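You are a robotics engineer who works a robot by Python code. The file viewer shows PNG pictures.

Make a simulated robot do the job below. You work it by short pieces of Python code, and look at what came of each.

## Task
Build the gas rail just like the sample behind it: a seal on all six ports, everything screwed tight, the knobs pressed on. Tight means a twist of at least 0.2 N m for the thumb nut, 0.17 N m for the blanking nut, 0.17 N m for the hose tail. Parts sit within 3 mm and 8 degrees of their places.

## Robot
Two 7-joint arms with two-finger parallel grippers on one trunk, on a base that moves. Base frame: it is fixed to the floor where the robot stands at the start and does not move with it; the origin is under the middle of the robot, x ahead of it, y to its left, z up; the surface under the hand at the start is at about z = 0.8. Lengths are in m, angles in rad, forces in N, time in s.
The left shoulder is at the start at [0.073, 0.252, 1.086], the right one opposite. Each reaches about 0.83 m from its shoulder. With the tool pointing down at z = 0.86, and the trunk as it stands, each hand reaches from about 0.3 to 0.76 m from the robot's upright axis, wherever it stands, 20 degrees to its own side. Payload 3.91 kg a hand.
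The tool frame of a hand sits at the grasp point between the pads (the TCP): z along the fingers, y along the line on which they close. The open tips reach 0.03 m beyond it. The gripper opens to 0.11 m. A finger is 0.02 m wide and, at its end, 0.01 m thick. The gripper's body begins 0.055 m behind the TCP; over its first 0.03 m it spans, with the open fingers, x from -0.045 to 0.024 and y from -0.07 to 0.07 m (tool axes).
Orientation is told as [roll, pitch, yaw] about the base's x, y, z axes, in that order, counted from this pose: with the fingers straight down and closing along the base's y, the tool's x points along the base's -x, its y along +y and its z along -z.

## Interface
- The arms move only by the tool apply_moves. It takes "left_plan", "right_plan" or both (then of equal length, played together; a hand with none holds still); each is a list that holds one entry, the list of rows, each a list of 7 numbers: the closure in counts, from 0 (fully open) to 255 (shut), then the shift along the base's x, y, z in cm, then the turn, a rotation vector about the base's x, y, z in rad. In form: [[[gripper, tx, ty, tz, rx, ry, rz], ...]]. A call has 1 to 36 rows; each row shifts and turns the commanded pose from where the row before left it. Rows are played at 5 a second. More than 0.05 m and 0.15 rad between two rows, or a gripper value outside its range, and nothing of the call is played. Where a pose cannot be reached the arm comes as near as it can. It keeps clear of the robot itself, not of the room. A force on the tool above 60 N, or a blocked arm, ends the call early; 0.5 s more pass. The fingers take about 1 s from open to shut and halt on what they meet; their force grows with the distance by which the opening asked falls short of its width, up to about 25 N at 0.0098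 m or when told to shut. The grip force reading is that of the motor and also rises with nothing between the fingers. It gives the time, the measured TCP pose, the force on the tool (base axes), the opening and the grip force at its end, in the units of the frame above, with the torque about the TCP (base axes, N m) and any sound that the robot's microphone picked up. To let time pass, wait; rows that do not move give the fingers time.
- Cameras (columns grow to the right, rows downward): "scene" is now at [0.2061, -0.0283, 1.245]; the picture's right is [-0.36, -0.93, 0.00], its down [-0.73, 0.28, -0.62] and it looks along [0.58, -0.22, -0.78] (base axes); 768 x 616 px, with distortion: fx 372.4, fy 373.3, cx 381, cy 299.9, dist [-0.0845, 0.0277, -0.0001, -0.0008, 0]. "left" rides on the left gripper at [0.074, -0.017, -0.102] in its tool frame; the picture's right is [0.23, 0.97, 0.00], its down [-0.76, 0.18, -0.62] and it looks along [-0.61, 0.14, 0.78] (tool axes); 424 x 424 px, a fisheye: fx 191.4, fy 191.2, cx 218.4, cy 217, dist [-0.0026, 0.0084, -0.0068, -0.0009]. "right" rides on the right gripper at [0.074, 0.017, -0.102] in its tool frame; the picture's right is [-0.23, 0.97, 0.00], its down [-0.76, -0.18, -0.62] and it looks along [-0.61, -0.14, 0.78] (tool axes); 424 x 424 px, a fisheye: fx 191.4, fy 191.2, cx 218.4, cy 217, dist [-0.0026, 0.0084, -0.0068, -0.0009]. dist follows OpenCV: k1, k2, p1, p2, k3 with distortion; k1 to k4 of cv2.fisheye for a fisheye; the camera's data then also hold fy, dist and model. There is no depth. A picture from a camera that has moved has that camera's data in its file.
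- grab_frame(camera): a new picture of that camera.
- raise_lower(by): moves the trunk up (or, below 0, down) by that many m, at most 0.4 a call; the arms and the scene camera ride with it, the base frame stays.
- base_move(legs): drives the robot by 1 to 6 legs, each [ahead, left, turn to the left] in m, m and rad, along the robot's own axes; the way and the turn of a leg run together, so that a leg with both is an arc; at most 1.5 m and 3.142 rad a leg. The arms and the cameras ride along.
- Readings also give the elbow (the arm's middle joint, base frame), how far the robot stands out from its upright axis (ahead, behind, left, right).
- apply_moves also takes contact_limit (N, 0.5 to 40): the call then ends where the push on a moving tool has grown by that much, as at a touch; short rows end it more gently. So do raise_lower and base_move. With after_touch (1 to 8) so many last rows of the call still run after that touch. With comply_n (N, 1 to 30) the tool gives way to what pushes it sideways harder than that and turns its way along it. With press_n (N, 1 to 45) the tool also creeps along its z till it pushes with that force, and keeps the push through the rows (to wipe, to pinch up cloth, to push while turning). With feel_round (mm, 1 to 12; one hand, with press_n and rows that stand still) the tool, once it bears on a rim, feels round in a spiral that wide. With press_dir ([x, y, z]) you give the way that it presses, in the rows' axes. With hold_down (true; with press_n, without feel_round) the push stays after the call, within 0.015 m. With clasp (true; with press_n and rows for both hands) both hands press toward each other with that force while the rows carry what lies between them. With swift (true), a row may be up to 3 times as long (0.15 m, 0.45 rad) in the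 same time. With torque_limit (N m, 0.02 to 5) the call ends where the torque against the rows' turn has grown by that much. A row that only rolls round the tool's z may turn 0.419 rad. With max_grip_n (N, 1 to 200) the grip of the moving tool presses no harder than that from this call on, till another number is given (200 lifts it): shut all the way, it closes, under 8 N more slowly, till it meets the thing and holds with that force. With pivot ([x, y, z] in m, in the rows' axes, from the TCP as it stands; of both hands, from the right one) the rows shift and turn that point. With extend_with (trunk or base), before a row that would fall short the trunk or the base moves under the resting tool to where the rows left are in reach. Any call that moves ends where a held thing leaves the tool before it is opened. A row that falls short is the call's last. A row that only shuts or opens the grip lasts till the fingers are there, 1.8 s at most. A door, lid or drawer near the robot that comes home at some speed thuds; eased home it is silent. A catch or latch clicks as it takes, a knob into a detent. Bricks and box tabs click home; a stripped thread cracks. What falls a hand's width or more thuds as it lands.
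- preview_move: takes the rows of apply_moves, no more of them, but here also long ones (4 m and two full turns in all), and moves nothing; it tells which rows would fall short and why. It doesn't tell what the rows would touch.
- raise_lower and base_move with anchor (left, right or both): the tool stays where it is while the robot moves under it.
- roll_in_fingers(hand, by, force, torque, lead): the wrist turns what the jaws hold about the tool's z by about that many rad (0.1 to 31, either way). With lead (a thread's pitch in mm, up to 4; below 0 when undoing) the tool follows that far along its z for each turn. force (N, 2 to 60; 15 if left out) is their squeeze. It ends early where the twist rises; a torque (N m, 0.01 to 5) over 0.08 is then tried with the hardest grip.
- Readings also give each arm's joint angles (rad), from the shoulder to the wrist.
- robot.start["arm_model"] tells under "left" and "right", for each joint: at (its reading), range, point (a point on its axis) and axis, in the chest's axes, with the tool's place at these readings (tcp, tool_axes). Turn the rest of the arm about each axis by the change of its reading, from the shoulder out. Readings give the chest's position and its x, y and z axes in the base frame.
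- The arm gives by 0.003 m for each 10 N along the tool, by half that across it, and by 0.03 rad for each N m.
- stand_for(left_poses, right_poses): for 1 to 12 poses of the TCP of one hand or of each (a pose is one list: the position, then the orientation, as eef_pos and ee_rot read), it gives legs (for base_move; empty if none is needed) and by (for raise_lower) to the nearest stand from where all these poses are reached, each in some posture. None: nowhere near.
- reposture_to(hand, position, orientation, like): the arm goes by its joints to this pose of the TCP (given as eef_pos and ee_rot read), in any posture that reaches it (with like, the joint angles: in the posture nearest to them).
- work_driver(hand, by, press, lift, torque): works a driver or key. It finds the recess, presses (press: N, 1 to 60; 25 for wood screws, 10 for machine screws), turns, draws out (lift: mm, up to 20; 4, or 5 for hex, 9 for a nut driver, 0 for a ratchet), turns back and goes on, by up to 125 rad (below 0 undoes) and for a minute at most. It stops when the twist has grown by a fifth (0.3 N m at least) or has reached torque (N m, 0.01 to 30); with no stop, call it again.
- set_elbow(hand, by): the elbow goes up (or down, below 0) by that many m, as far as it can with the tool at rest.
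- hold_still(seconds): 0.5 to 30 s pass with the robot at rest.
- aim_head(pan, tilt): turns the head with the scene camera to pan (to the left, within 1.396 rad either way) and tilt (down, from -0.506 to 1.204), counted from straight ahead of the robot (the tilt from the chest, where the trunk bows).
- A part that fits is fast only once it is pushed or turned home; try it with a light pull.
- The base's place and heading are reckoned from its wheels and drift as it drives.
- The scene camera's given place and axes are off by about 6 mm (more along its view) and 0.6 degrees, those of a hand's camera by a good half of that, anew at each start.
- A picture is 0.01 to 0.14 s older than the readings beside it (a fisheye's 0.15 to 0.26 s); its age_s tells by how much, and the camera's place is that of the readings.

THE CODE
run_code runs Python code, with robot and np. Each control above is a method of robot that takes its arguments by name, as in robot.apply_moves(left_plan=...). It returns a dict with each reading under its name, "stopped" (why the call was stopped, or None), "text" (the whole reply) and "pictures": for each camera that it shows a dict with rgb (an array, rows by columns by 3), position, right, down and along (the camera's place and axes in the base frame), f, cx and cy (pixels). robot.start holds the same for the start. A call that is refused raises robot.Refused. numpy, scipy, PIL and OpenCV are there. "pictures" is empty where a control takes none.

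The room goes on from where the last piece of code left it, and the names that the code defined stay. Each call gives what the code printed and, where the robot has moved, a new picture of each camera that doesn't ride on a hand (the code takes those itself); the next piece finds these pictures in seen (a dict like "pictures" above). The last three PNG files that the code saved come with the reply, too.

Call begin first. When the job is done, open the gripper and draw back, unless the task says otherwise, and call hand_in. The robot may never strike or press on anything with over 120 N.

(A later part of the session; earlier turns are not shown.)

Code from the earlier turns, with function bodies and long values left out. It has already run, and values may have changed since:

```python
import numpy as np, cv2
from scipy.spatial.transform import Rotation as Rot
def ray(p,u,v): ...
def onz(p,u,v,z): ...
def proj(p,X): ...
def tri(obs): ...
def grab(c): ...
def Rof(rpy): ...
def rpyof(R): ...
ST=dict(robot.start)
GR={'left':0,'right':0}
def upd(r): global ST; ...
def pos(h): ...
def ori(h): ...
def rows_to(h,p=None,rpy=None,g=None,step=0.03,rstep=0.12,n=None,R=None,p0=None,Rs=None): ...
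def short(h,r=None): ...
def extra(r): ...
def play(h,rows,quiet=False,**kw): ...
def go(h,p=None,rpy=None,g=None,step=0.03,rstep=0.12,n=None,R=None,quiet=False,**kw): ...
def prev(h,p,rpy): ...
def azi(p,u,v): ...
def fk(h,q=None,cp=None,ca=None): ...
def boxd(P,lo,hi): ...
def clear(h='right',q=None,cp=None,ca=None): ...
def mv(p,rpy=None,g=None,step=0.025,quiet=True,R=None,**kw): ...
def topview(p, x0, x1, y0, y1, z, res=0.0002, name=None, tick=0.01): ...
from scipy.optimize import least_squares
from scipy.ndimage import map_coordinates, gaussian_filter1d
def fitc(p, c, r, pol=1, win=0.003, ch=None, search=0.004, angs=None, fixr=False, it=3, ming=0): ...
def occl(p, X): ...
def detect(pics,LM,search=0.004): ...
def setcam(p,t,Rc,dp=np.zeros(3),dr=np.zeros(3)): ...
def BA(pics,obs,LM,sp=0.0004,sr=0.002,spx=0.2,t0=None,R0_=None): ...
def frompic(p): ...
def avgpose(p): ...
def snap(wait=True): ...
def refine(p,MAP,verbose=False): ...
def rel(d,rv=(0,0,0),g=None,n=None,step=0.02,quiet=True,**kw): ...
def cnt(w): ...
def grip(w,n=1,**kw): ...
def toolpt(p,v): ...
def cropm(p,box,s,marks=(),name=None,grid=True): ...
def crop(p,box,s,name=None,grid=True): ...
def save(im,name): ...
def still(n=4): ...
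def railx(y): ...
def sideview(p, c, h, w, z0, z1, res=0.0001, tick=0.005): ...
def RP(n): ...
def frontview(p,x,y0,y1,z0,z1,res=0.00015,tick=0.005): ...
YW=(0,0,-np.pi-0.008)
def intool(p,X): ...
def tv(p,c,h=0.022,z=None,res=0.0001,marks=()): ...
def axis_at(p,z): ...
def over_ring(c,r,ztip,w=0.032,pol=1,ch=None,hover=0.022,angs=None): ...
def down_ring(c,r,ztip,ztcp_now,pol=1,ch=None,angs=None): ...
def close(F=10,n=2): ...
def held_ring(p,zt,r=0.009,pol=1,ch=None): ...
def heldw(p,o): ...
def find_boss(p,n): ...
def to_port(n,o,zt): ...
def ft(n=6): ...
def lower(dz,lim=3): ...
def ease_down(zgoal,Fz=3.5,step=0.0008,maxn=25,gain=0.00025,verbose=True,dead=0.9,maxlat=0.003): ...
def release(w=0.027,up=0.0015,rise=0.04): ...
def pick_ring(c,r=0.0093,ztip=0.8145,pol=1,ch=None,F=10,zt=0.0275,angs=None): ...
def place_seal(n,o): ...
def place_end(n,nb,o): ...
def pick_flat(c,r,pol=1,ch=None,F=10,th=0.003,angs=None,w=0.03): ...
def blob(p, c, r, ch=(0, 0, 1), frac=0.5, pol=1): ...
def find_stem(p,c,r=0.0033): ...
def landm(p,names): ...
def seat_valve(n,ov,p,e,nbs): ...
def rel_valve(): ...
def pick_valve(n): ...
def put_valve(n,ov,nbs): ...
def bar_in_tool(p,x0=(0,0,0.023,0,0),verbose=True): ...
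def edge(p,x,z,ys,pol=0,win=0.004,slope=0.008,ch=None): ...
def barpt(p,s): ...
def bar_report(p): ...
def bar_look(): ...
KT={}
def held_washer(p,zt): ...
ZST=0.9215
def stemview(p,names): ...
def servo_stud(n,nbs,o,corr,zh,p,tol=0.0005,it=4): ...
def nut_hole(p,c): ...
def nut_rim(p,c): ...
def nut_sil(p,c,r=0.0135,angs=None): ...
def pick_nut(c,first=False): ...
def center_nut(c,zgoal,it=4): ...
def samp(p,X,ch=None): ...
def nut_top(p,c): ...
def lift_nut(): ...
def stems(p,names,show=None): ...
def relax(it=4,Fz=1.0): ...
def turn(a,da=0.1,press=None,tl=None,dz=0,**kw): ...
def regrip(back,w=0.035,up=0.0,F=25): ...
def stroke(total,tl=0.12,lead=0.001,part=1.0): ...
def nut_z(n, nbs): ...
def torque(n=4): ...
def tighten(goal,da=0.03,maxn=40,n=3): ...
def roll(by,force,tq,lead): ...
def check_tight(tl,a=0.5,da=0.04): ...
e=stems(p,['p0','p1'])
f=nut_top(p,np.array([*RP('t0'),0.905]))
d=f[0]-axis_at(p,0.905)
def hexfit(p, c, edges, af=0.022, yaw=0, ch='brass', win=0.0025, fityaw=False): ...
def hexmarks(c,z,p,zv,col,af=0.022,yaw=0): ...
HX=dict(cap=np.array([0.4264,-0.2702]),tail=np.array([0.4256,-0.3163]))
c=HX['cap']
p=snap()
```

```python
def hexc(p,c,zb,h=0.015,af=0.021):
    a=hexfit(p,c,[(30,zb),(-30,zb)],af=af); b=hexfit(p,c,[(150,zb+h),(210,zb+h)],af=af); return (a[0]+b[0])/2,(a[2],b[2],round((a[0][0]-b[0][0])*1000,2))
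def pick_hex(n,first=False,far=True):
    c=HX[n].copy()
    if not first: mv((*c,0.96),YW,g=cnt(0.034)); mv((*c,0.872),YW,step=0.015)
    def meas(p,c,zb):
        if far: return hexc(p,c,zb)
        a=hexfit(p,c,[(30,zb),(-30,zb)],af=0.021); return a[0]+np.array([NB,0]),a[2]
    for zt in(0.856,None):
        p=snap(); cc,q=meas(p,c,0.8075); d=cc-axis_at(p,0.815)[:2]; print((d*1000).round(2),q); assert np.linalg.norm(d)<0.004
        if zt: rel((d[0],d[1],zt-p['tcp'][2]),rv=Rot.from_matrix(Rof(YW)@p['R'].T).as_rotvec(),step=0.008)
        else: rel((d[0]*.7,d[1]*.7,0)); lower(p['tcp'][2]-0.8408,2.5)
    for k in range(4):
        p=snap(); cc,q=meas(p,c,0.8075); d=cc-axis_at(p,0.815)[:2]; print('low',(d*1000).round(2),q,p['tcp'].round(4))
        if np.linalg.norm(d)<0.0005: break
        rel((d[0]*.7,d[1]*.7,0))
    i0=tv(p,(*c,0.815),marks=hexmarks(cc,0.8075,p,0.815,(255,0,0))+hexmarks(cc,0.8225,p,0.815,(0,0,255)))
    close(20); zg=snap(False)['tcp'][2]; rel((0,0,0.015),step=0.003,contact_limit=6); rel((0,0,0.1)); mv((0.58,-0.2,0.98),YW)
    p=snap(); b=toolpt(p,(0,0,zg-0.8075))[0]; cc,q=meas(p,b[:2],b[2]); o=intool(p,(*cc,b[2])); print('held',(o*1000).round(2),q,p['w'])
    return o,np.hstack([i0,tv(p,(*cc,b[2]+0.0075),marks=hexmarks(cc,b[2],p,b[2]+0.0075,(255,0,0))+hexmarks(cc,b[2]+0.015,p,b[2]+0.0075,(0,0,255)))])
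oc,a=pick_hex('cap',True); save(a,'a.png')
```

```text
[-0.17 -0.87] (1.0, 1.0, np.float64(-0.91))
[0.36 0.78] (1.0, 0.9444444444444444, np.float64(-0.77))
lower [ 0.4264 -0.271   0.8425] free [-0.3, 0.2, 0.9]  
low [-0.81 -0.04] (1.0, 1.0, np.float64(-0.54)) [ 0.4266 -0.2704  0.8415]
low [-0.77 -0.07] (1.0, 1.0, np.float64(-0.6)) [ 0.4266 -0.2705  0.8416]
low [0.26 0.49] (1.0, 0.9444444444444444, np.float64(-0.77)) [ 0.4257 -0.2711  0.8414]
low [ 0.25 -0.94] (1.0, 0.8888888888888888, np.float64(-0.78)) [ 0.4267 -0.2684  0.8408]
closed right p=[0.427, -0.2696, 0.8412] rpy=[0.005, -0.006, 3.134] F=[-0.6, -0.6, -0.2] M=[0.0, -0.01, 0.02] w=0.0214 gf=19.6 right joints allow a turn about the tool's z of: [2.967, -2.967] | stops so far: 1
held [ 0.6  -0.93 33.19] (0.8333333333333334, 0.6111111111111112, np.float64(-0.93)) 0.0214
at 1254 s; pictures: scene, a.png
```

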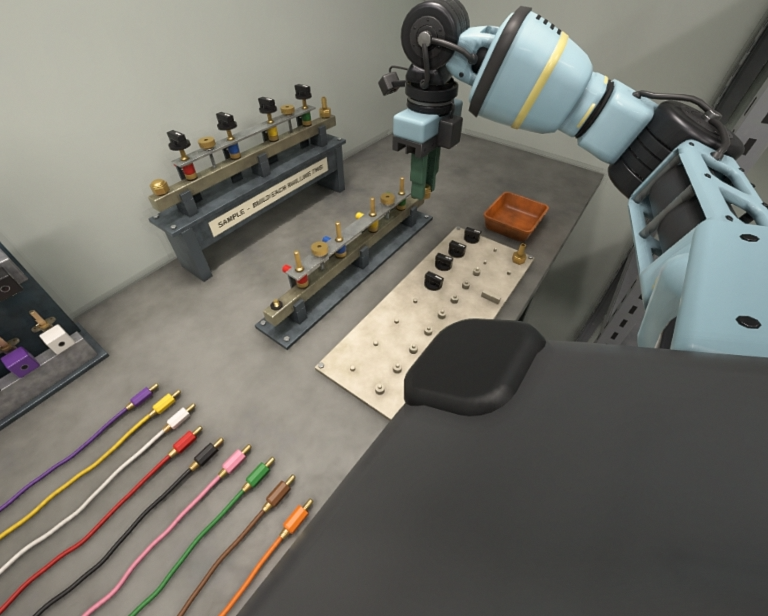

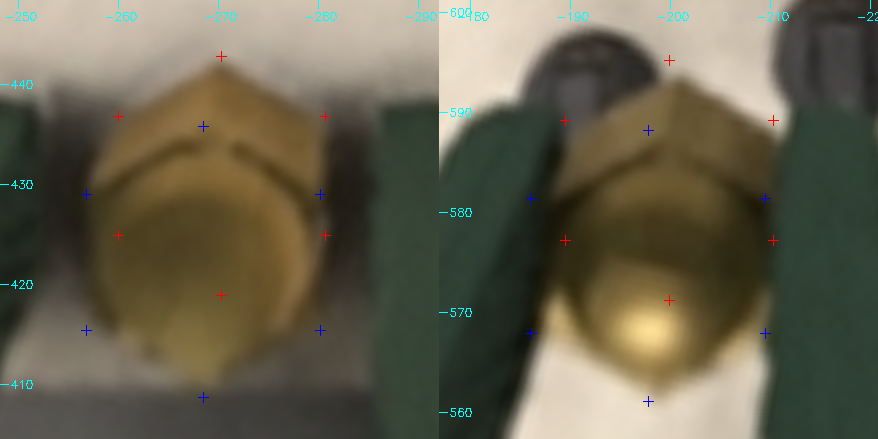

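```python
oc=np.array([0.0004,0,oc[2]])
def look_end(n,nb,o):
    xy=RP(n)-(Rof(YW)@o)[:2]
    mv((0.60,xy[1],0.98),YW); mv((xy[0]-0.012,xy[1],0.97),YW); mv((xy[0]-0.012,xy[1],0.925),YW,step=0.012); p=snap()
    f=fitc(p,(*RP(n),0.8588),0.009,win=0.0015,search=0.002); print('seal',((f[0][:2]-RP(n))*1000).round(2),f[1:])
    g=fitc(p,(*RP(n),0.8685),0.0035,pol=1,ch='brass',win=0.0012,search=0.002,angs=np.radians(np.arange(90,271,8)),fixr=True); print('port',((g[0][:2]-RP(n))*1000).round(2),g[1:])
    sh=[]; e=stems(p,[nb],sh)
    save(np.hstack(sh+[tv(p,(*RP(n),0.8588),h=0.011,res=0.00005,marks=[(f[0],f[1],(0,255,0)),(RP(n),0.004,(255,0,0))]),tv(p,(*RP(n),0.869),h=0.011,res=0.00005,marks=[(g[0],0.0035,(0,255,0)),(RP(n),0.003,(255,0,0))])]),'a.png')
    return p,f[0][:2]-RP(n),g[0][:2]-RP(n),e
p,es,ep,e=look_end('e0','p0',oc)
```

```text
seal [1.58 0.39] (np.float64(0.00885811727537455), 0.18363370245880173, np.float64(0.9791666666666666))
port [ 0.27 -1.07] (0.0035, 0.17590848002593518, np.float64(0.6521739130434783))
  stem p0 edge [ 0.47 -0.27] 0.85 blob [ 1.02 -0.16] 2.96
at 1261 s; pictures: scene, a.png
```

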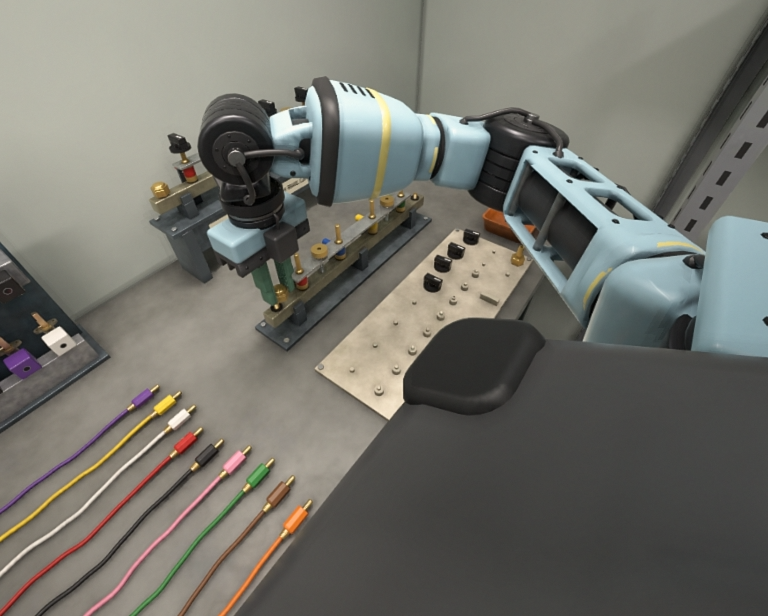

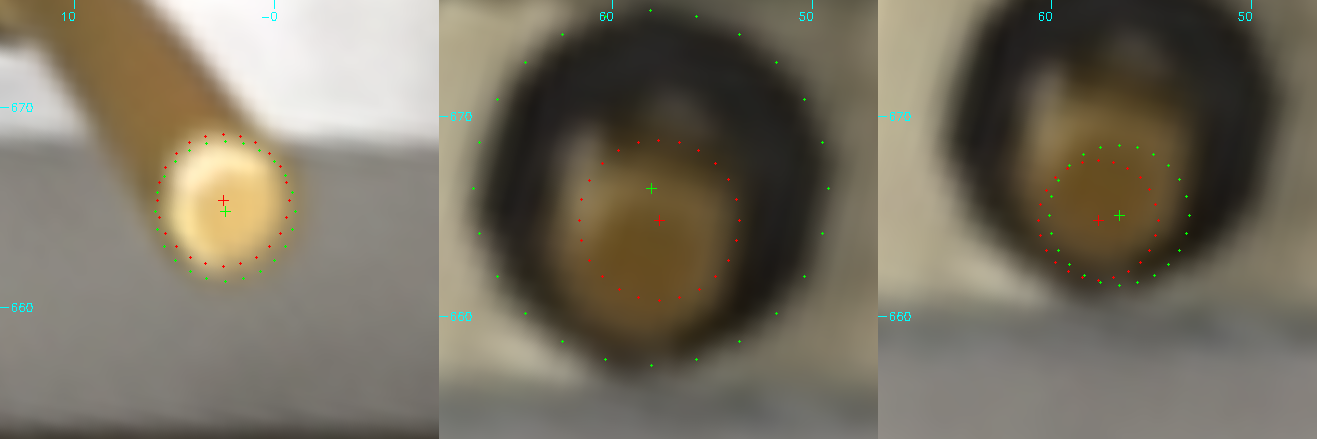

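```python
Y=heldw(p,oc); d=RP('e0')+e-Y[:2]; rel((d[0],d[1],0)); p=snap()
p=servo_stud('e0',['p0'],oc,np.array([0.0,0.0002]),0.8725,p)
lower(0.009,2); ok=ease_down(0.890,Fz=2.5,step=0.0006,maxn=14); p=snap(False); zb=heldw(p,oc)[2]; print('nut bottom',zb,ok)
```

```text
stem p0 edge [-1.67 -0.21] 0.85 blob [0.   0.44] 3.01
d [-0.31  0.45] 0.893
  stem p0 edge [ 1.33 -0.76] 1.0 blob [1.92 0.12] 2.0
d [ 0.35 -0.38] 0.8719
  stem p0 edge [ 1.38 -0.7 ] 1.0 blob [1.91 0.15] 2.23
d [ 0.32 -0.38] 0.8721
lower [0.6658 0.0582 0.9017] touch [0.7, -0.7, -1.1]  
  [0.6658 0.0582 0.9018] [0.3 0.  0.2] [-0.01, -0.02, -0.02]
  [0.6668 0.0581 0.9011] [-0.7 -0.4  0. ] [-0.01, -0.01, -0.02]
  [0.6668 0.0581 0.9012] [-0.6  0.1  0.7] [0.02, -0.01, 0.02]
  [0.6668 0.0587 0.8995] [ 0.4 -1.2  0.6] [0.04, 0.02, 0.01]
  [0.6668 0.0587 0.8995] [ 0.5 -0.1 -0.1] [0.0, 0.0, 0.0]
  [0.6669 0.0582 0.8982] [-0.2 -0.9 -0.8] [0.01, -0.01, 0.04]
  [0.6669 0.0582 0.8982] [ 0.5 -0.3 -0.6] [-0.03, -0.01, 0.0]
  [0.666  0.0573 0.8972] [ 0.3 -1.  -0.4] [-0.11, -0.02, 0.0]
  [0.666  0.0573 0.8972] [ 0.6 -0.6 -1. ] [-0.05, 0.0, 0.02]
  [0.666  0.0572 0.8972] [2.8 0.5 2.4] [-0.03, 0.0, 0.0]
  [0.666  0.0573 0.8971] [-0.7 -0.8  2.5] [-0.03, -0.01, 0.0]
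  [0.666  0.0573 0.8971] [0.5 0.4 3.1] [-0.04, 0.01, -0.02]
nut bottom 0.8642017651812482 True
at 1279 s; pictures: scene
```

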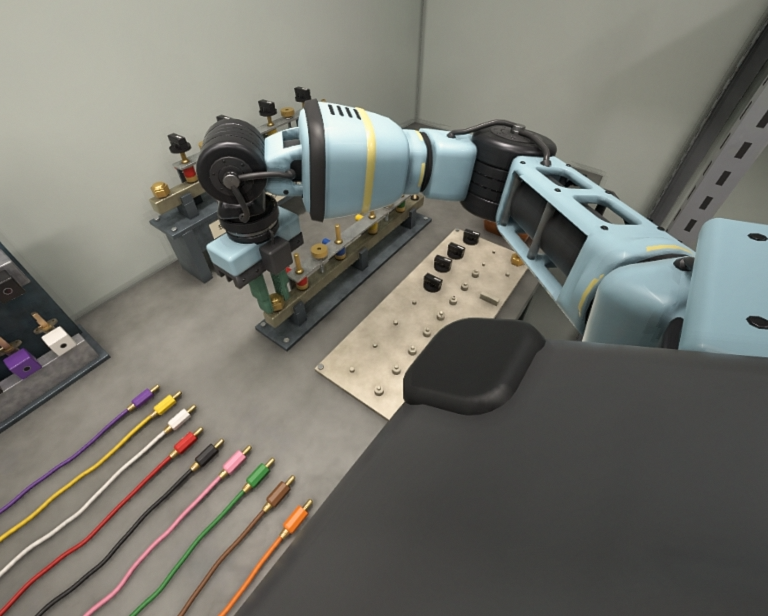

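```python
print(ST['right_joint angles'])
a0=2.8-ST['right_joint angles'][6]
r=turn(a0/2,da=0.12,press=3,tl=0.13)
if not r['stopped']: r=turn(a0/2,da=0.12,press=3,tl=0.13)
if not r['stopped']:
    relax(2); regrip(5.236,w=0.034)
    for k in range(4):
        r=turn(5.236/4,da=0.12,press=2,tl=0.13)
        if r['stopped']: break
```

```text
[1.925, 0.881, -1.33, 1.754, -1.665, 1.689, 0.85]
turn [0.6654 0.0562 0.8981] yaw 2.152 F [-2.4, -2.8, 2.4] M [0.04, 0.01, 0.02] w 0.0214 q7 1.827 
turn [0.6646 0.0566 0.8971] yaw 1.176 F [-4.1, -3.3, 2.0] M [-0.12, 0.13, 0.02] w 0.0214 q7 2.801 
  F [-4.1 -3.4  1.2] [-0.1   0.11  0.06]
  F [-1.8 -2.1  3.2] [-0.11  0.13  0.01]
regrip right p=[0.6658, 0.0579, 0.8966] rpy=[0.004, 0.003, 0.133] F=[-0.1, 2.1, -0.1] M=[0.06, 0.0, 0.02] w=0.0217 gf=25.5 q7 -2.433
turn [0.6658 0.058  0.8963] yaw -1.181 F [-2.7, 2.9, 0.8] M [-0.01, 0.05, 0.03] w 0.0214 q7 -1.121 
turn [0.6658 0.058  0.896 ] yaw -2.486 F [-2.4, 3.5, 2.0] M [-0.01, 0.0, 0.02] w 0.0214 q7 0.182 
turn [0.6663 0.0577 0.8959] yaw 2.489 F [-2.4, 2.6, 1.9] M [-0.01, 0.01, 0.01] w 0.0214 q7 1.484 
turn [0.6662 0.0577 0.8957] yaw 1.179 F [-1.5, 2.1, 4.7] M [0.0, 0.1, 0.0] w 0.0214 q7 2.782
at 1308 s; pictures: scene
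```

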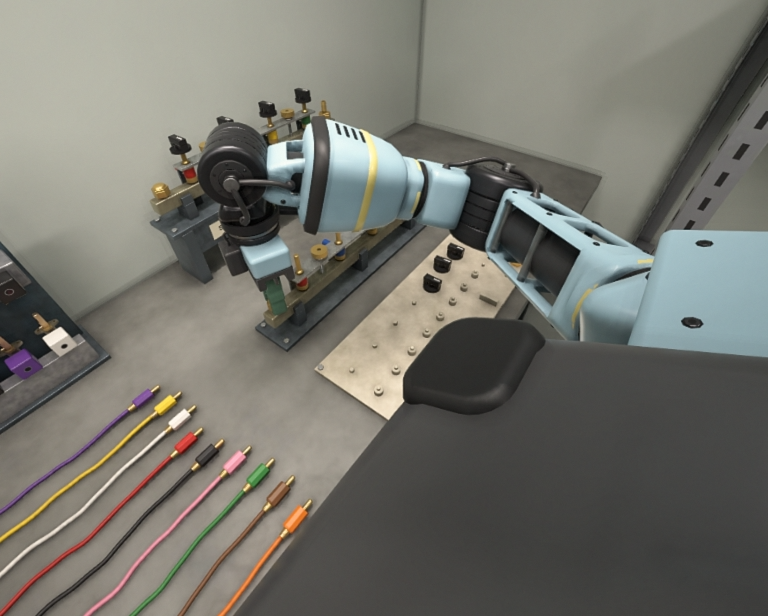

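```python
def run_down(maxs=6,w=0.034,back=5.236):
    for s in range(maxs):
        relax(1); regrip(back,w=w)
        for k in range(2):
            r=turn(back/2,da=0.1,press=2,tl=0.13)
            if r['stopped']: return True
    return False
print(run_down())
```

```text
F [-2.3  2.   3.8] [0.01 0.03 0.01]
regrip right p=[0.666, 0.0581, 0.8953] rpy=[0.001, 0.001, 0.128] F=[0.6, 2.6, 0.4] M=[0.02, 0.04, -0.01] w=0.0217 gf=25.3 q7 -2.431
turn [0.6656 0.0575 0.8949] yaw -2.497 F [-1.8, 2.1, 2.9] M [-0.03, 0.03, -0.01] w 0.0217 q7 0.183 
turn [0.6667 0.0575 0.8937] yaw 1.169 F [1.0, 4.0, 1.7] M [0.01, 0.04, 0.04] w 0.0217 q7 2.773 
  F [1.8 3.5 2.4] [-0.02  0.03  0.02]
regrip right p=[0.6655, 0.0577, 0.893] rpy=[0.004, -0.001, 0.116] F=[0.6, 0.4, 0.4] M=[0.03, -0.03, -0.01] w=0.0214 gf=24.6 q7 -2.419
turn [0.6664 0.0584 0.8933] yaw -2.498 F [-1.9, 2.2, 2.1] M [0.0, 0.01, 0.0] w 0.0214 q7 0.185 
turn [0.6669 0.0589 0.8928] yaw 1.163 F [-0.6, 2.1, 0.2] M [0.0, -0.04, 0.03] w 0.0214 q7 2.78 
  F [-1.8  1.9  0.1] [0.   0.   0.02]
regrip right p=[0.6658, 0.0583, 0.892] rpy=[-0.005, 0.004, 0.108] F=[-0.5, -1.2, 1.1] M=[-0.02, 0.02, 0.0] w=0.0216 gf=25.1 q7 -2.41
turn [0.6657 0.0582 0.8919] yaw -0.328 F [0.2, 0.4, 0.7] M [0.03, -0.03, -0.05] w 0.0216 q7 -1.976 stopped in row 5 (right hand): the torque grew by the amount asked; the commanded pose is now the measured one
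True
at 1371 s; pictures: scene
```

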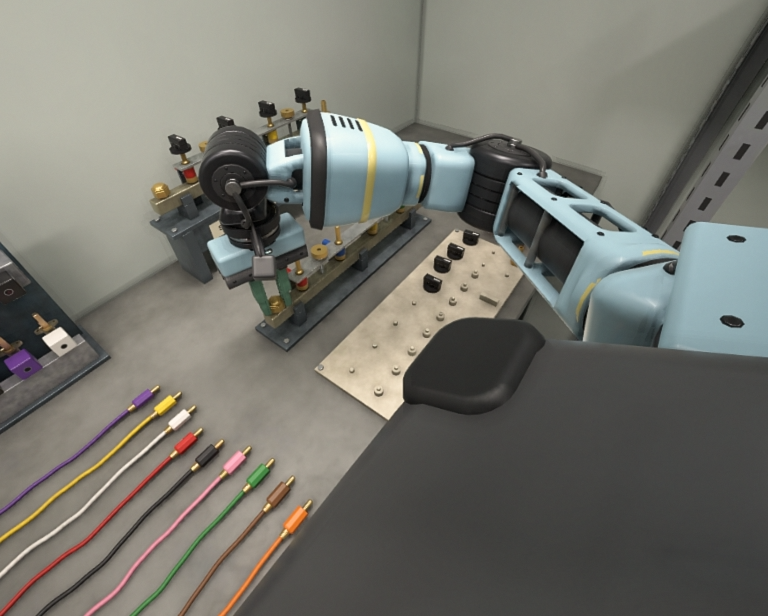

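```python
def tighten(goal,da=0.03,maxn=40,n=3):
    log=[]
    for k in range(maxn):
        if ST['right_joint angles'][6]>2.9: print('wrist end'); break
        r=play('right',[[GR['right'],0,0,0,0,0,-da]],True); T0=r['right_moment'][2]; T=(T0+n*torque(n))/(n+1); log.append((ST['right_ee_rot'][2],T0,round(T,3),ST['right_grip_width']))
        s=[l for l in r['text'].split('\n') if any(w in l for w in('sound','heard','crack','click'))]
        if s: print(s); break
        if T>=goal: break
    print(*log,sep='\n'); print(short('right')); return T
tighten(0.24,da=0.02,maxn=10,n=2)
```

```text
(-0.344, 0.09, 0.077, 0.0216)
(-0.36, 0.1, 0.053, 0.0216)
(-0.377, 0.15, 0.093, 0.0216)
(-0.402, 0.12, 0.06, 0.0216)
(-0.419, 0.11, 0.077, 0.0216)
(-0.437, 0.16, 0.08, 0.0216)
(-0.461, 0.13, 0.107, 0.0216)
(-0.482, 0.08, 0.087, 0.0216)
(-0.499, 0.18, 0.12, 0.0216)
(-0.522, 0.14, 0.073, 0.0216)
right p=[0.6657, 0.0581, 0.8919] rpy=[-0.001, 0.001, -0.522] F=[-0.1, -0.6, 0.1] M=[-0.02, -0.02, 0.04] w=0.0216 gf=24.8
at 1382 s; pictures: scene
```

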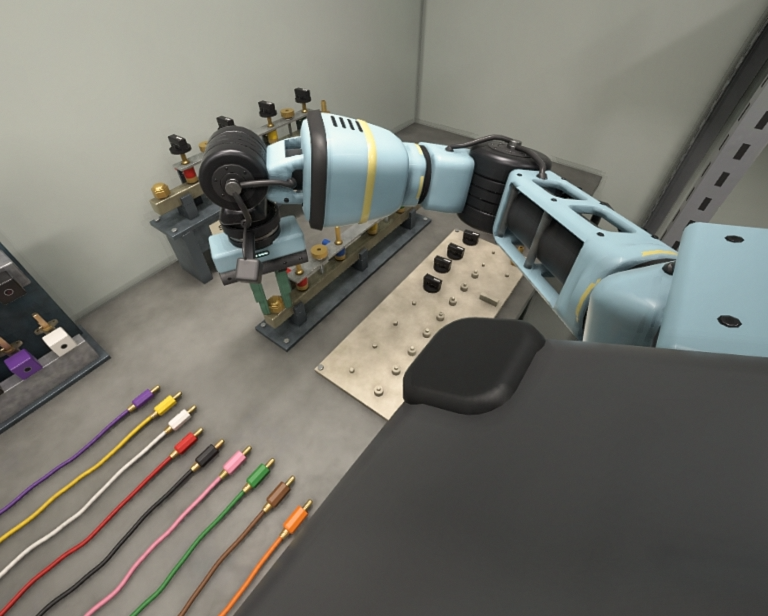

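```python
def ramp(limits,da=0.03,amax=1.05):
    for tl in limits:
        T0=torque(4)
        if abs(T0)>0.03: play('right',[[GR['right'],0,0,0,0,0,T0*0.03]],True); T0=torque(4)
        y0=ST['right_ee_rot'][2]; a=min(amax,2.9-ST['right_joint angles'][6])
        if a<0.1: print('wrist end'); return
        n=int(a/da); r=upd(robot.apply_moves(right_plan=[[[GR['right'],0,0,0,0,0,-da]]*min(n,36)],torque_limit=tl))
        d=(y0-ST['right_ee_rot'][2]+np.pi)%(2*np.pi)-np.pi
        print(f"limit {tl} base {T0:.3f} turned {d:.3f} {'STOP' if r['stopped'] else 'no stop'} w {ST['right_grip_width']} M {r['right_moment']} F {r['right_force']} z {pos('right')[2]}",[l for l in r['text'].split('\n') if any(w in l for w in('sound','heard','crack','click'))], r['stopped'] if r['stopped'] and 'torque grew' not in r['stopped'] else '')
ramp([0.17,0.2,0.23,0.26])
```

```text
limit 0.17 base 0.045 turned 0.131 STOP w 0.0216 M [-0.01, -0.02, -0.03] F [-0.8, -1.0, 0.2] z 0.8919 [] 
limit 0.2 base -0.018 turned 0.022 STOP w 0.0216 M [0.01, -0.01, -0.06] F [-0.3, 0.3, 0.1] z 0.8919 [] 
limit 0.23 base -0.023 turned 0.042 STOP w 0.0216 M [0.0, 0.01, -0.04] F [-0.4, 0.1, 1.2] z 0.8919 [] 
limit 0.26 base -0.033 turned 0.114 STOP w 0.0216 M [0.02, 0.03, -0.11] F [0.7, 0.8, -0.2] z 0.8919 []
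at 1396 s; pictures: scene
```

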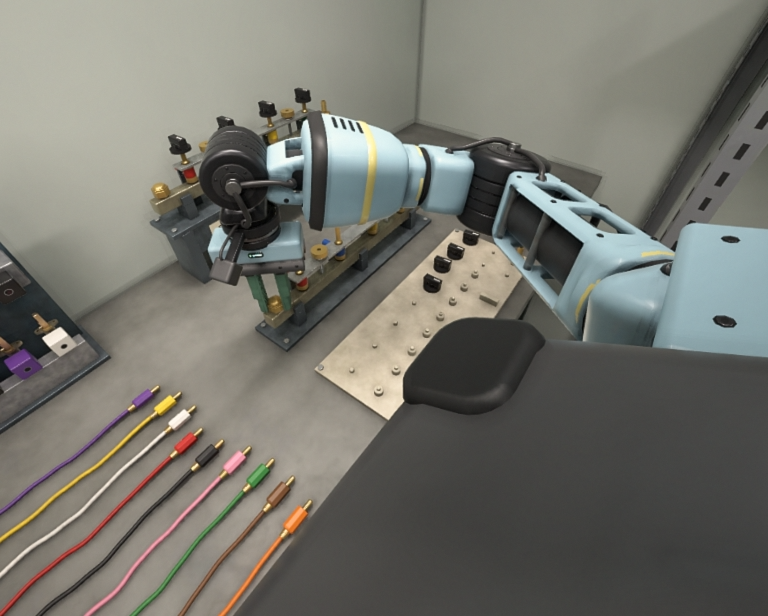

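```python
ramp([0.29,0.29],amax=0.5)
grip(0.034,3); rel((0,0,0.085),step=0.012); mv((0.60,0.03,0.98),YW,quiet=False)
```

```text
limit 0.29 base -0.030 turned 0.149 STOP w 0.0216 M [0.0, 0.0, -0.04] F [-0.5, 1.3, -0.1] z 0.8919 [] 
limit 0.29 base -0.030 turned 0.023 STOP w 0.0216 M [-0.05, 0.01, -0.09] F [-0.2, 0.8, 0.0] z 0.8919 [] 
right p=[0.6005, 0.0286, 0.9806] rpy=[0.001, -0.002, 3.132] F=[-0.1, -0.5, -0.2] M=[0.02, 0.02, 0.0] w=0.0335 gf=0.1 clr 0.225
at 1411 s; pictures: scene
```

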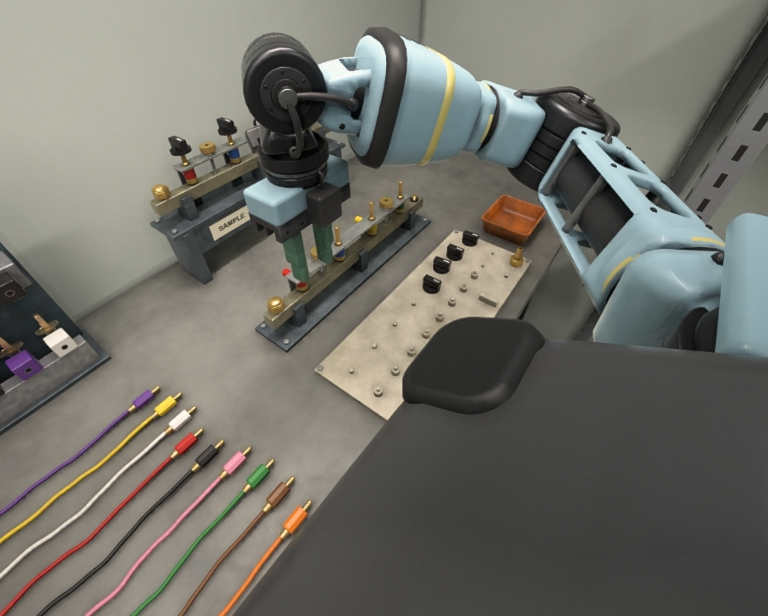

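```python
NB=0.0004
mv((0.55,-0.2,0.98),YW)
ot,a=pick_hex('tail',False,far=False); save(a,'b.png')
ot=np.array([ot[0],0,ot[2]]); assert abs(ot[0])<0.002
p,es,ep,e=look_end('e1','p3',ot)
```

```text
[-0.11 -1.17] 1.0
[-0.12  0.15] 1.0
lower [ 0.425  -0.3177  0.8406] free [1.0, 0.4, 1.0]  
low [0.46 1.67] 1.0 [ 0.4252 -0.3175  0.8411]
low [0.36 0.23] 1.0 [ 0.4253 -0.3161  0.8407]
closed right p=[0.4265, -0.3152, 0.841] rpy=[-0.005, 0.001, 3.136] F=[-0.5, 0.7, -0.7] M=[0.0, 0.0, 0.0] w=0.0216 gf=19.4 right joints allow a turn about the tool's z of: [3.142, -2.793] | stops so far: 1
held [ 1.21 -1.8  33.13] 0.8333333333333334 0.0216
seal [0.01 0.48] (np.float64(0.00888304207028343), 0.19432978517652466, np.float64(0.9375))
port [-0.87 -1.47] (0.0035, 0.22664189785758118, np.float64(0.8260869565217391))
  stem p3 edge [-0.91 -0.85] 0.5 blob [-0.98  0.24] 3.09
at 1437 s; pictures: scene, b.png, a.png
```

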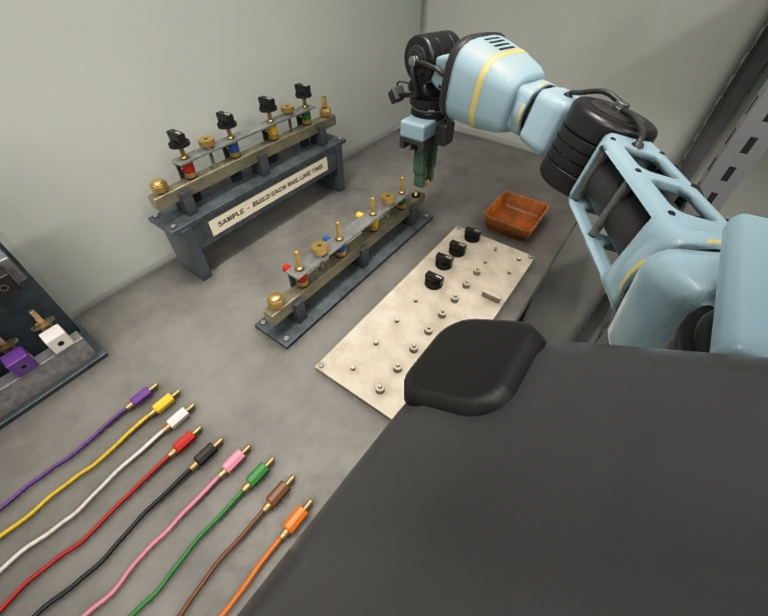

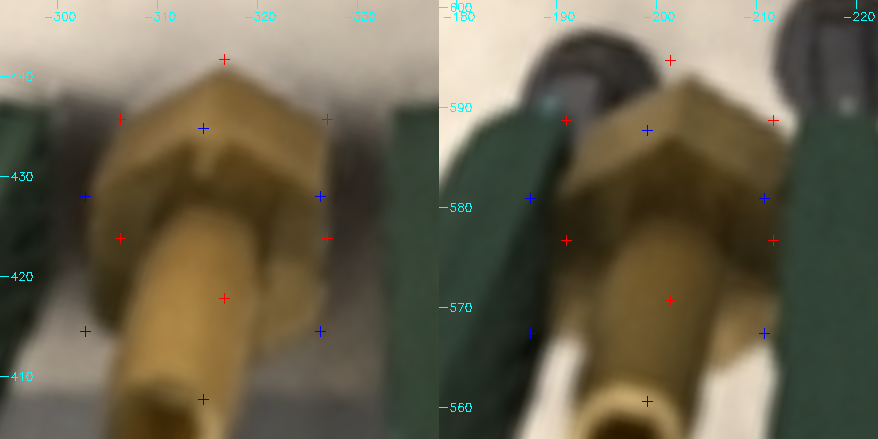

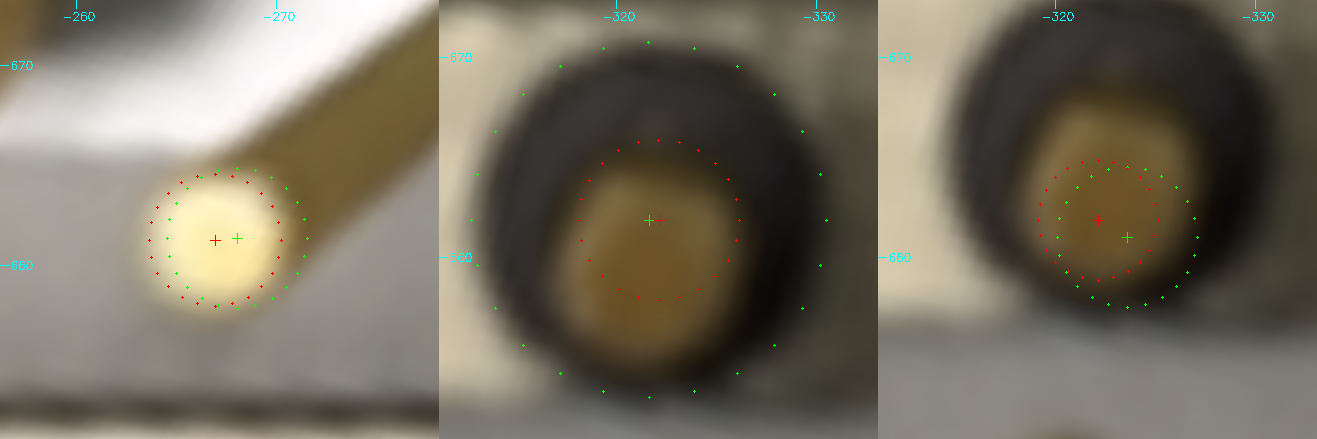

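```python
ot=np.array([0.0006,0,ot[2]]); corr=np.array([0.0005,-0.0003])
Y=heldw(p,ot); d=RP('e1')+e+corr-Y[:2]; rel((d[0],d[1],0)); p=snap()
p=servo_stud('e1',['p3'],ot,corr,0.8725,p)
lower(0.009,2); ok=ease_down(0.890,Fz=2.5,step=0.0006,maxn=14); p=snap(False); zb=heldw(p,ot)[2]; print('nut bottom',zb,ok)
if ok and zb<0.866:
    a0=2.6-ST['right_joint angles'][6]
    for k in range(3):
        r=turn(a0/3,da=0.12,press=3,tl=0.13)
        if r['stopped']: break
```

```text
stem p3 edge [-1.36  1.18] 0.69 blob [-3.26  0.38] 4.19
d [-1.92  0.15] 0.8895
  stem p3 edge [-0.87  0.37] 0.92 blob [-1.97  3.02] 3.72
d [0.75 1.69] 0.8712
  stem p3 edge [-0.37  1.1 ] 1.0 blob [-1.26  3.61] 3.46
d [0.68 0.84] 0.8712
  stem p3 edge [-0.47  0.37] 1.0 blob [-1.31  3.33] 3.88
d [0.37 1.33] 0.8723
lower [ 0.6611 -0.3194  0.9021] touch [-0.4, 0.2, -0.6]  
  [ 0.6617 -0.319   0.9032] [-0.2 -0.4  0.2] [0.01, 0.01, -0.01]
  [ 0.6618 -0.3189  0.9032] [-0.1 -0.9  2.1] [-0.04, -0.03, 0.01]
  [ 0.6607 -0.319   0.9021] [ 0.  -0.8  4.7] [-0.05, -0.03, -0.04]
nut bottom 0.8693606610167671 True
at 1448 s; pictures: scene
```

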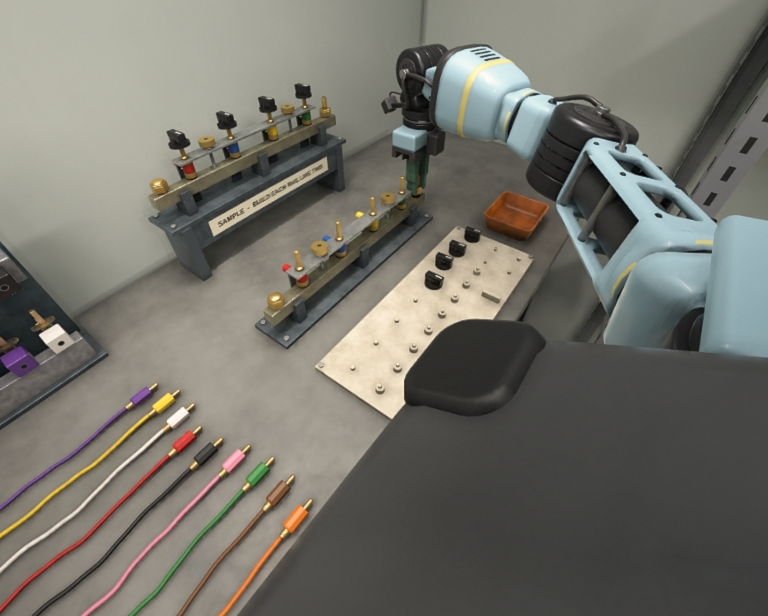

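```python
def stems(p,names,show=None):
    out=[]
    for n in names:
        c0=np.array([*RP(n),ZST]); d=c0[:2]-p['position'][:2]; a0=np.arctan2(d[1],d[0])
        f=fitc(p,c0,0.0035,pol=1,ch='brass',win=0.0012,search=0.0025,angs=a0+np.radians(np.arange(-100,101,8)),fixr=True)
        c,r=blob(p,c0,0.0052,ch=(1,0.3,-0.5),frac=0.55); print('  stem',n,'edge',((f[0]-c0)[:2]*1000).round(2),round(f[3],2),'blob',((c-c0)[:2]*1000).round(2),round(r*1000,2))
        e=(c-c0)[:2] if 0.0026<r<0.00335 else (f[0]-c0)[:2]
        out.append(e)
        if show is not None: show.append(tv(p,c0,h=0.011,res=0.00005,marks=[(c,0.0033,(255,0,0)),(f[0],0.0035,(0,255,0))]))
    return np.mean(out,0)
rel((0,0,0.004)); p=snap(); p=servo_stud('e1',['p3'],ot,corr,0.8725,p); sh=[]; stems(p,['p3'],sh); save(sh[0],'a.png')
lower(0.009,2); ok=ease_down(0.890,Fz=2.5,step=0.0006,maxn=14); p=snap(False); zb=heldw(p,ot)[2]; print('nut bottom',zb,ok)
if ok and zb<0.866:
    a0=2.6-ST['right_joint angles'][6]
    for k in range(3):
        r=turn(a0/3,da=0.12,press=3,tl=0.13)
        if r['stopped']: break
```

```text
stem p3 edge [-1.09  0.92] 1.0 blob [-1.67  3.59] 3.94
d [ 0.19 -2.62] 0.8718
  stem p3 edge [0.17 0.52] 0.88 blob [-0.31  3.47] 3.68
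d [ 0.67 -1.37] 0.8705
  stem p3 edge [-0.27  1.08] 1.0 blob [-1.11  3.55] 3.61
d [-0.47  0.09] 0.8736
  stem p3 edge [-0.27  1.08] 1.0 blob [-1.11  3.55] 3.61
lower [ 0.661  -0.3223  0.9033] touch [0.5, 0.8, -0.1]  
  [ 0.6617 -0.3226  0.9007] [ 0.2 -0.7 -0.9] [-0.02, -0.03, -0.03]
  [ 0.6617 -0.3226  0.9008] [ 0.6  0.4 -0.9] [-0.01, -0.01, 0.03]
  [ 0.6621 -0.3223  0.9003] [1.4 1.2 0.3] [0.02, -0.04, -0.03]
  [ 0.6622 -0.3222  0.9002] [0.4 0.3 0. ] [0.01, -0.01, -0.01]
  [ 0.6613 -0.3225  0.8985] [-0.2  0.2 -0.9] [0.01, 0.0, 0.01]
  [ 0.6613 -0.3225  0.8986] [-0.3 -0.8 -1.5] [0.01, -0.01, 0.03]
  [ 0.6613 -0.3224  0.8985] [ 0.2  0.1 -0.7] [-0.01, 0.0, -0.03]
  [ 0.6612 -0.3219  0.8988] [-0.7 -0.5 -0.9] [0.01, 0.01, -0.02]
  [ 0.6618 -0.3228  0.897 ] [-1.   0.  -0.7] [0.03, 0.0, 0.06]
  [ 0.6618 -0.3227  0.897 ] [0.1 0.2 0. ] [0.0, 0.0, -0.01]
  [ 0.6618 -0.3227  0.897 ] [ 0.2 -0.6 -0.1] [0.01, 0.01, 0.02]
  [ 0.6618 -0.3227  0.897 ] [-0.2 -1.3  2.5] [0.01, 0.02, 0.01]
  [ 0.6618 -0.3227  0.897 ] [ 0.8 -1.   2.5] [0.01, 0.0, 0.0]
  [ 0.6618 -0.3227  0.897 ] [ 1.  -0.5  3. ] [0.01, 0.02, 0.03]
nut bottom 0.8639949550556439 True
turn [ 0.6616 -0.323   0.8968] yaw 2.161 F [0.4, -0.7, 2.3] M [0.01, 0.04, 0.05] w 0.0216 q7 0.66 
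turn [ 0.6615 -0.3225  0.8954] yaw 1.191 F [0.7, -0.3, 2.5] M [-0.02, -0.03, 0.03] w 0.0216 q7 1.63 
turn [ 0.6613 -0.3222  0.8952] yaw 0.224 F [0.8, -0.6, 2.5] M [0.03, 0.01, 0.02] w 0.0216 q7 2.602
at 1474 s; pictures: scene, a.png
```

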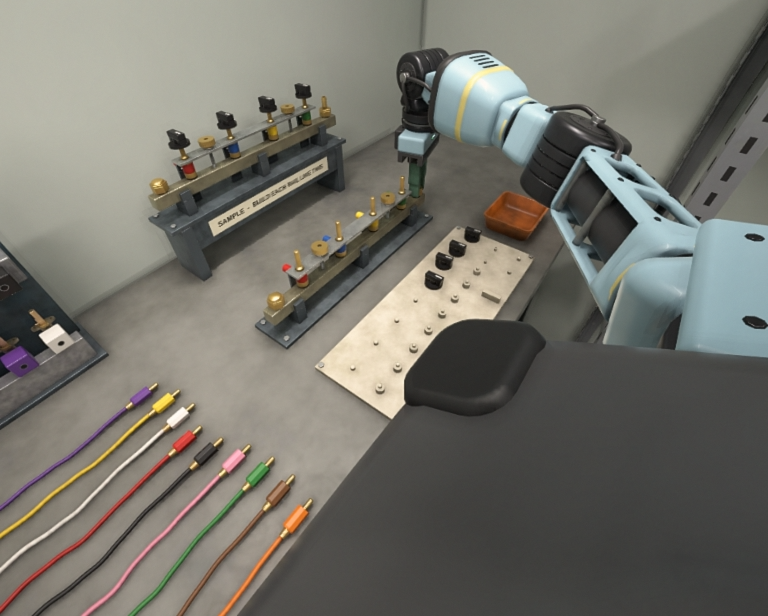

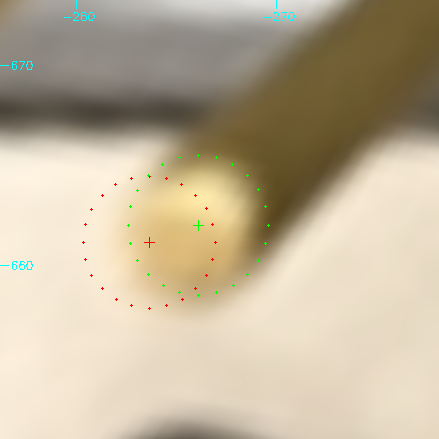

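```python
hit=run_down(5); print(hit)
if hit:
    if ST['right_joint angles'][6]>1.3: regrip(2.094,w=0.034)
    ramp([0.17,0.21,0.25,0.29,0.29],amax=0.7)
```

```text
F [ 0.6 -0.9  2.8] [ 0.   -0.01  0.02]
regrip right p=[0.6623, -0.3212, 0.8972] rpy=[-0.003, 0.0, -0.827] F=[-1.4, -1.3, 0.6] M=[-0.01, -0.04, -0.04] w=0.0213 gf=24.8 q7 -2.628
turn [ 0.6621 -0.3229  0.8963] yaw 2.836 F [0.1, -0.1, 2.0] M [-0.05, 0.0, 0.04] w 0.0213 q7 -0.019 
turn [ 0.6618 -0.3228  0.8958] yaw 0.218 F [0.5, -0.6, 2.8] M [0.01, -0.01, 0.01] w 0.0213 q7 2.594 
  F [-0.6 -1.1  3.8] [0.03 0.02 0.01]
regrip right p=[0.6626, -0.3235, 0.8949] rpy=[-0.002, -0.002, -0.829] F=[0.8, 1.1, 0.0] M=[0.03, -0.04, 0.07] w=0.0214 gf=25.0 q7 -2.635
turn [ 0.6614 -0.3227  0.8948] yaw 2.83 F [-1.3, 1.6, 2.2] M [-0.03, -0.04, 0.02] w 0.0214 q7 -0.023 
turn [ 0.6624 -0.3216  0.8941] yaw 0.21 F [2.8, -0.3, 2.1] M [0.01, 0.0, 0.0] w 0.0214 q7 2.588 
  F [ 2.6 -0.1  2.9] [0.03 0.   0.04]
regrip right p=[0.6616, -0.3235, 0.8932] rpy=[0.001, -0.001, -0.84] F=[0.9, 1.4, 1.1] M=[-0.01, -0.02, 0.01] w=0.0215 gf=25.2 q7 -2.628
turn [ 0.6616 -0.3217  0.8924] yaw 2.821 F [-2.3, 2.6, 1.8] M [-0.03, -0.02, 0.03] w 0.0215 q7 -0.016 
turn [ 0.6619 -0.3227  0.8923] yaw 0.661 F [0.6, 0.5, -0.1] M [0.03, 0.0, -0.07] w 0.0215 q7 2.135 stopped in row 23 (right hand): the torque grew by the amount asked; the commanded pose is now the measured one
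True
regrip right p=[0.663, -0.3219, 0.8915] rpy=[0.002, 0.002, 2.755] F=[0.3, 0.7, 0.3] M=[-0.04, 0.01, 0.02] w=0.0216 gf=24.5 q7 0.049
limit 0.17 base 0.043 turned 0.189 STOP w 0.0216 M [0.02, -0.03, -0.07] F [0.7, -0.1, 0.1] z 0.8929 [] 
limit 0.21 base -0.025 turned 0.056 STOP w 0.0216 M [-0.04, 0.0, -0.03] F [-0.7, 0.0, -0.4] z 0.8929 [] 
limit 0.25 base -0.028 turned 0.177 STOP w 0.0216 M [0.0, 0.03, -0.05] F [0.5, 0.6, 0.2] z 0.8929 [] 
limit 0.29 base -0.030 turned 0.162 STOP w 0.0216 M [0.01, 0.01, -0.13] F [-0.6, 0.5, -0.1] z 0.8929 [] 
limit 0.29 base -0.030 turned 0.023 STOP w 0.0216 M [-0.01, 0.01, -0.1] F [0.5, 0.2, 0.4] z 0.8929 []
at 1570 s; pictures: scene
```

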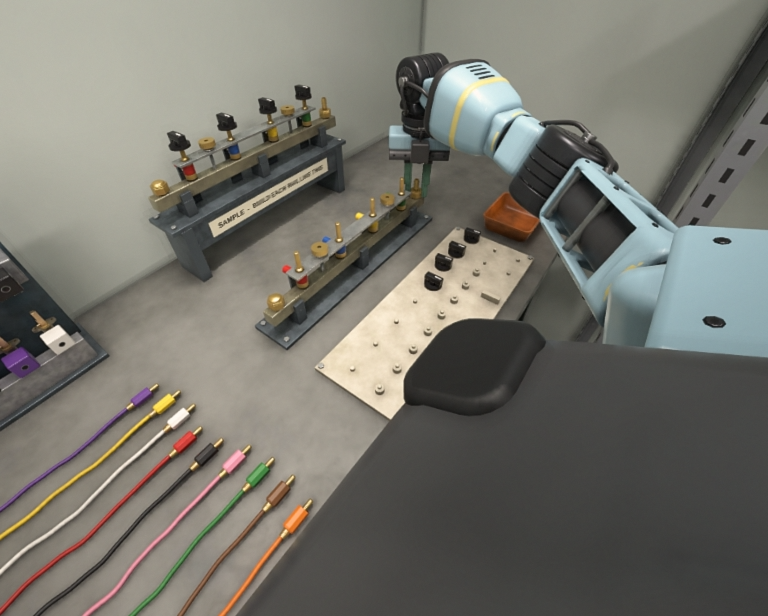

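```python
grip(0.034,3); rel((0,0,0.085),step=0.012)
def at_thumb(n):
    mv((*RP(n),0.975),YW,g=cnt(0.036)); mv((*RP(n),0.94),YW); p=snap(); c=np.array([*RP(n),0.905])
    def m(p):
        f=nut_top(p,c); g=fitc(p,f[0],0.003,pol=1,win=0.001,search=0.002); cc=g[0] if g and g[3]>0.75 else f[0]-[0.0007,0,0]
        d=cc-axis_at(p,0.905); print('nut',(d*1000).round(2),(f[0]-c)[:2].round(4),g[3],p['tcp'][2]); return d
    d=m(p); assert np.linalg.norm(d)<0.004
    rel((d[0],d[1],0)); lower(p['tcp'][2]-0.9248,2.5); p=snap(); d=m(p); rel((d[0]*.8,d[1]*.8,0))
    play('right',[[255,0,0,0,0,0,0]],True,max_grip_n=200); play('right',[[255,0,0,0,0,0,0]]*3,True); print(short('right'))
for n in('t1','t0'):
    at_thumb(n); ramp([0.25,0.29,0.32,0.32],amax=0.5); grip(0.036,3); rel((0,0,0.05),step=0.012)
```

```text
nut [ 0.34 -0.69  0.  ] [0.0021 0.0003] 0.9583333333333334 0.9389066985089557
lower [ 0.6638 -0.2209  0.927 ] free [-0.4, 0.3, 0.2]  
nut [-0.21 -0.81  0.  ] [0.0012 0.0004] 0.875 0.9262151559293084
right p=[0.6633, -0.2212, 0.9264] rpy=[0.001, -0.003, 3.132] F=[-0.1, 1.4, -0.2] M=[-0.01, 0.0, 0.0] w=0.0246 gf=25.3
limit 0.25 base 0.010 turned 0.021 STOP w 0.0246 M [-0.01, 0.05, -0.06] F [-0.7, -0.6, 0.7] z 0.9263 [] 
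limit 0.29 base -0.028 turned 0.473 no stop w 0.0244 M [0.05, 0.03, 0.24] F [-2.4, 0.9, 0.1] z 0.9262 [] 
limit 0.32 base 0.105 turned 0.477 no stop w 0.0245 M [0.01, -0.01, 0.03] F [-0.5, 0.4, 1.1] z 0.9262 [] 
limit 0.32 base 0.018 turned 0.209 STOP w 0.0247 M [0.05, 0.02, -0.05] F [-0.7, 0.0, -0.1] z 0.9263 [] 
nut [ 1.3  -0.13  0.  ] [ 0.0021 -0.0002] 0.875 0.938924848330006
lower [ 0.6671 -0.0422  0.9258] free [0.6, 0.5, 0.7]  
nut [-1.16  0.72  0.  ] [ 0.0004 -0.0002] 1.0 0.9256486059988076
right p=[0.6661, -0.0428, 0.9242] rpy=[0.006, 0.001, 3.126] F=[-0.4, -0.2, 0.0] M=[-0.05, -0.04, 0.01] w=0.025 gf=25.3
limit 0.25 base 0.005 turned 0.348 STOP w 0.0242 M [0.01, 0.01, -0.07] F [0.9, 0.3, -0.3] z 0.9246 [] 
limit 0.29 base -0.043 turned 0.042 STOP w 0.0242 M [-0.01, 0.0, -0.1] F [-1.1, 0.4, 0.5] z 0.9251 [] 
limit 0.32 base -0.025 turned 0.124 STOP w 0.0244 M [0.01, -0.04, -0.02] F [-0.1, -0.1, -0.3] z 0.9251 [] 
limit 0.32 base -0.025 turned 0.032 STOP w 0.0244 M [0.02, 0.03, -0.09] F [-0.5, 0.7, 0.4] z 0.9251 []
at 1634 s; pictures: scene
```

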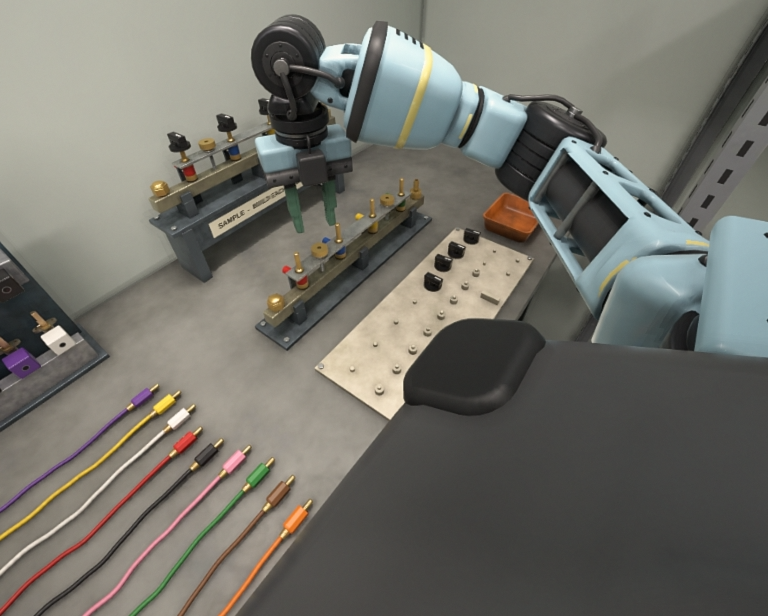

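```python
KN={}
for n,c in dict(k0=(0.522,-0.165),k1=(0.533,-0.2195),k2=(0.531,-0.267),k3=(0.527,-0.3245)).items():
    p=KT[n]; a=np.radians(np.r_[np.arange(35,146,5),np.arange(215,326,5)])
    f=fitc(p,(*c,0.8125),0.0153,win=0.0015,search=0.002,angs=a)
    # fin direction from its two dark long edges
    ang=[]
    xs=np.r_[np.arange(-0.012,-0.006,0.001),np.arange(0.007,0.0125,0.001)]; t=np.arange(-0.009,0.009,0.0001)
    X=np.stack([f[0][0]+xs[:,None]+0*t,f[0][1]+0*xs[:,None]+t[None],np.full((len(xs),len(t)),0.828)],-1); V,_=samp(p,X)
    m=len(t)//2; y1=t[V[:,:m-25].argmin(1)]; y2=t[m+25+V[:,m+25:].argmin(1)]; k=np.polyfit(xs,(y1+y2)/2,1)
    KN[n]=(f[0][:2],k[0]); print(n,f[0].round(4),round(f[1]*2000,2),f[3],'yaw deg',round(np.degrees(k[0]),1),'width',np.mean(y2-y1).round(4))
c=KN['k0'][0]
mv((0.58,-0.12,0.975),YW,g=cnt(0.026)); mv((*c,0.94),YW); mv((*c,0.872),YW); p=snap()
save(np.hstack([tv(p,(*c,0.8075),h=0.028,marks=[(c,0.0153,(255,0,0))]),tv(p,(*c,0.8285),h=0.028,marks=[(c+np.array([x,y]),0,(255,0,0)) for x in(-.0145,.0145) for y in(-.006,.006)]),sideview(KT['k2'],c,0,0.028,0.795,0.8509)[:559,:559]]),'a.png')
```

```text
k0 [ 0.5221 -0.1651  0.8125] 31.55 1.0 yaw deg -0.9 width 0.0103
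k1 [ 0.5333 -0.2194  0.8125] 31.69 1.0 yaw deg 4.2 width 0.0104
k2 [ 0.5308 -0.267   0.8125] 31.47 1.0 yaw deg -0.5 width 0.0103
k3 [ 0.5268 -0.3245  0.8125] 31.62 1.0 yaw deg 5.4 width 0.0104
at 1638 s; pictures: scene, a.png
```

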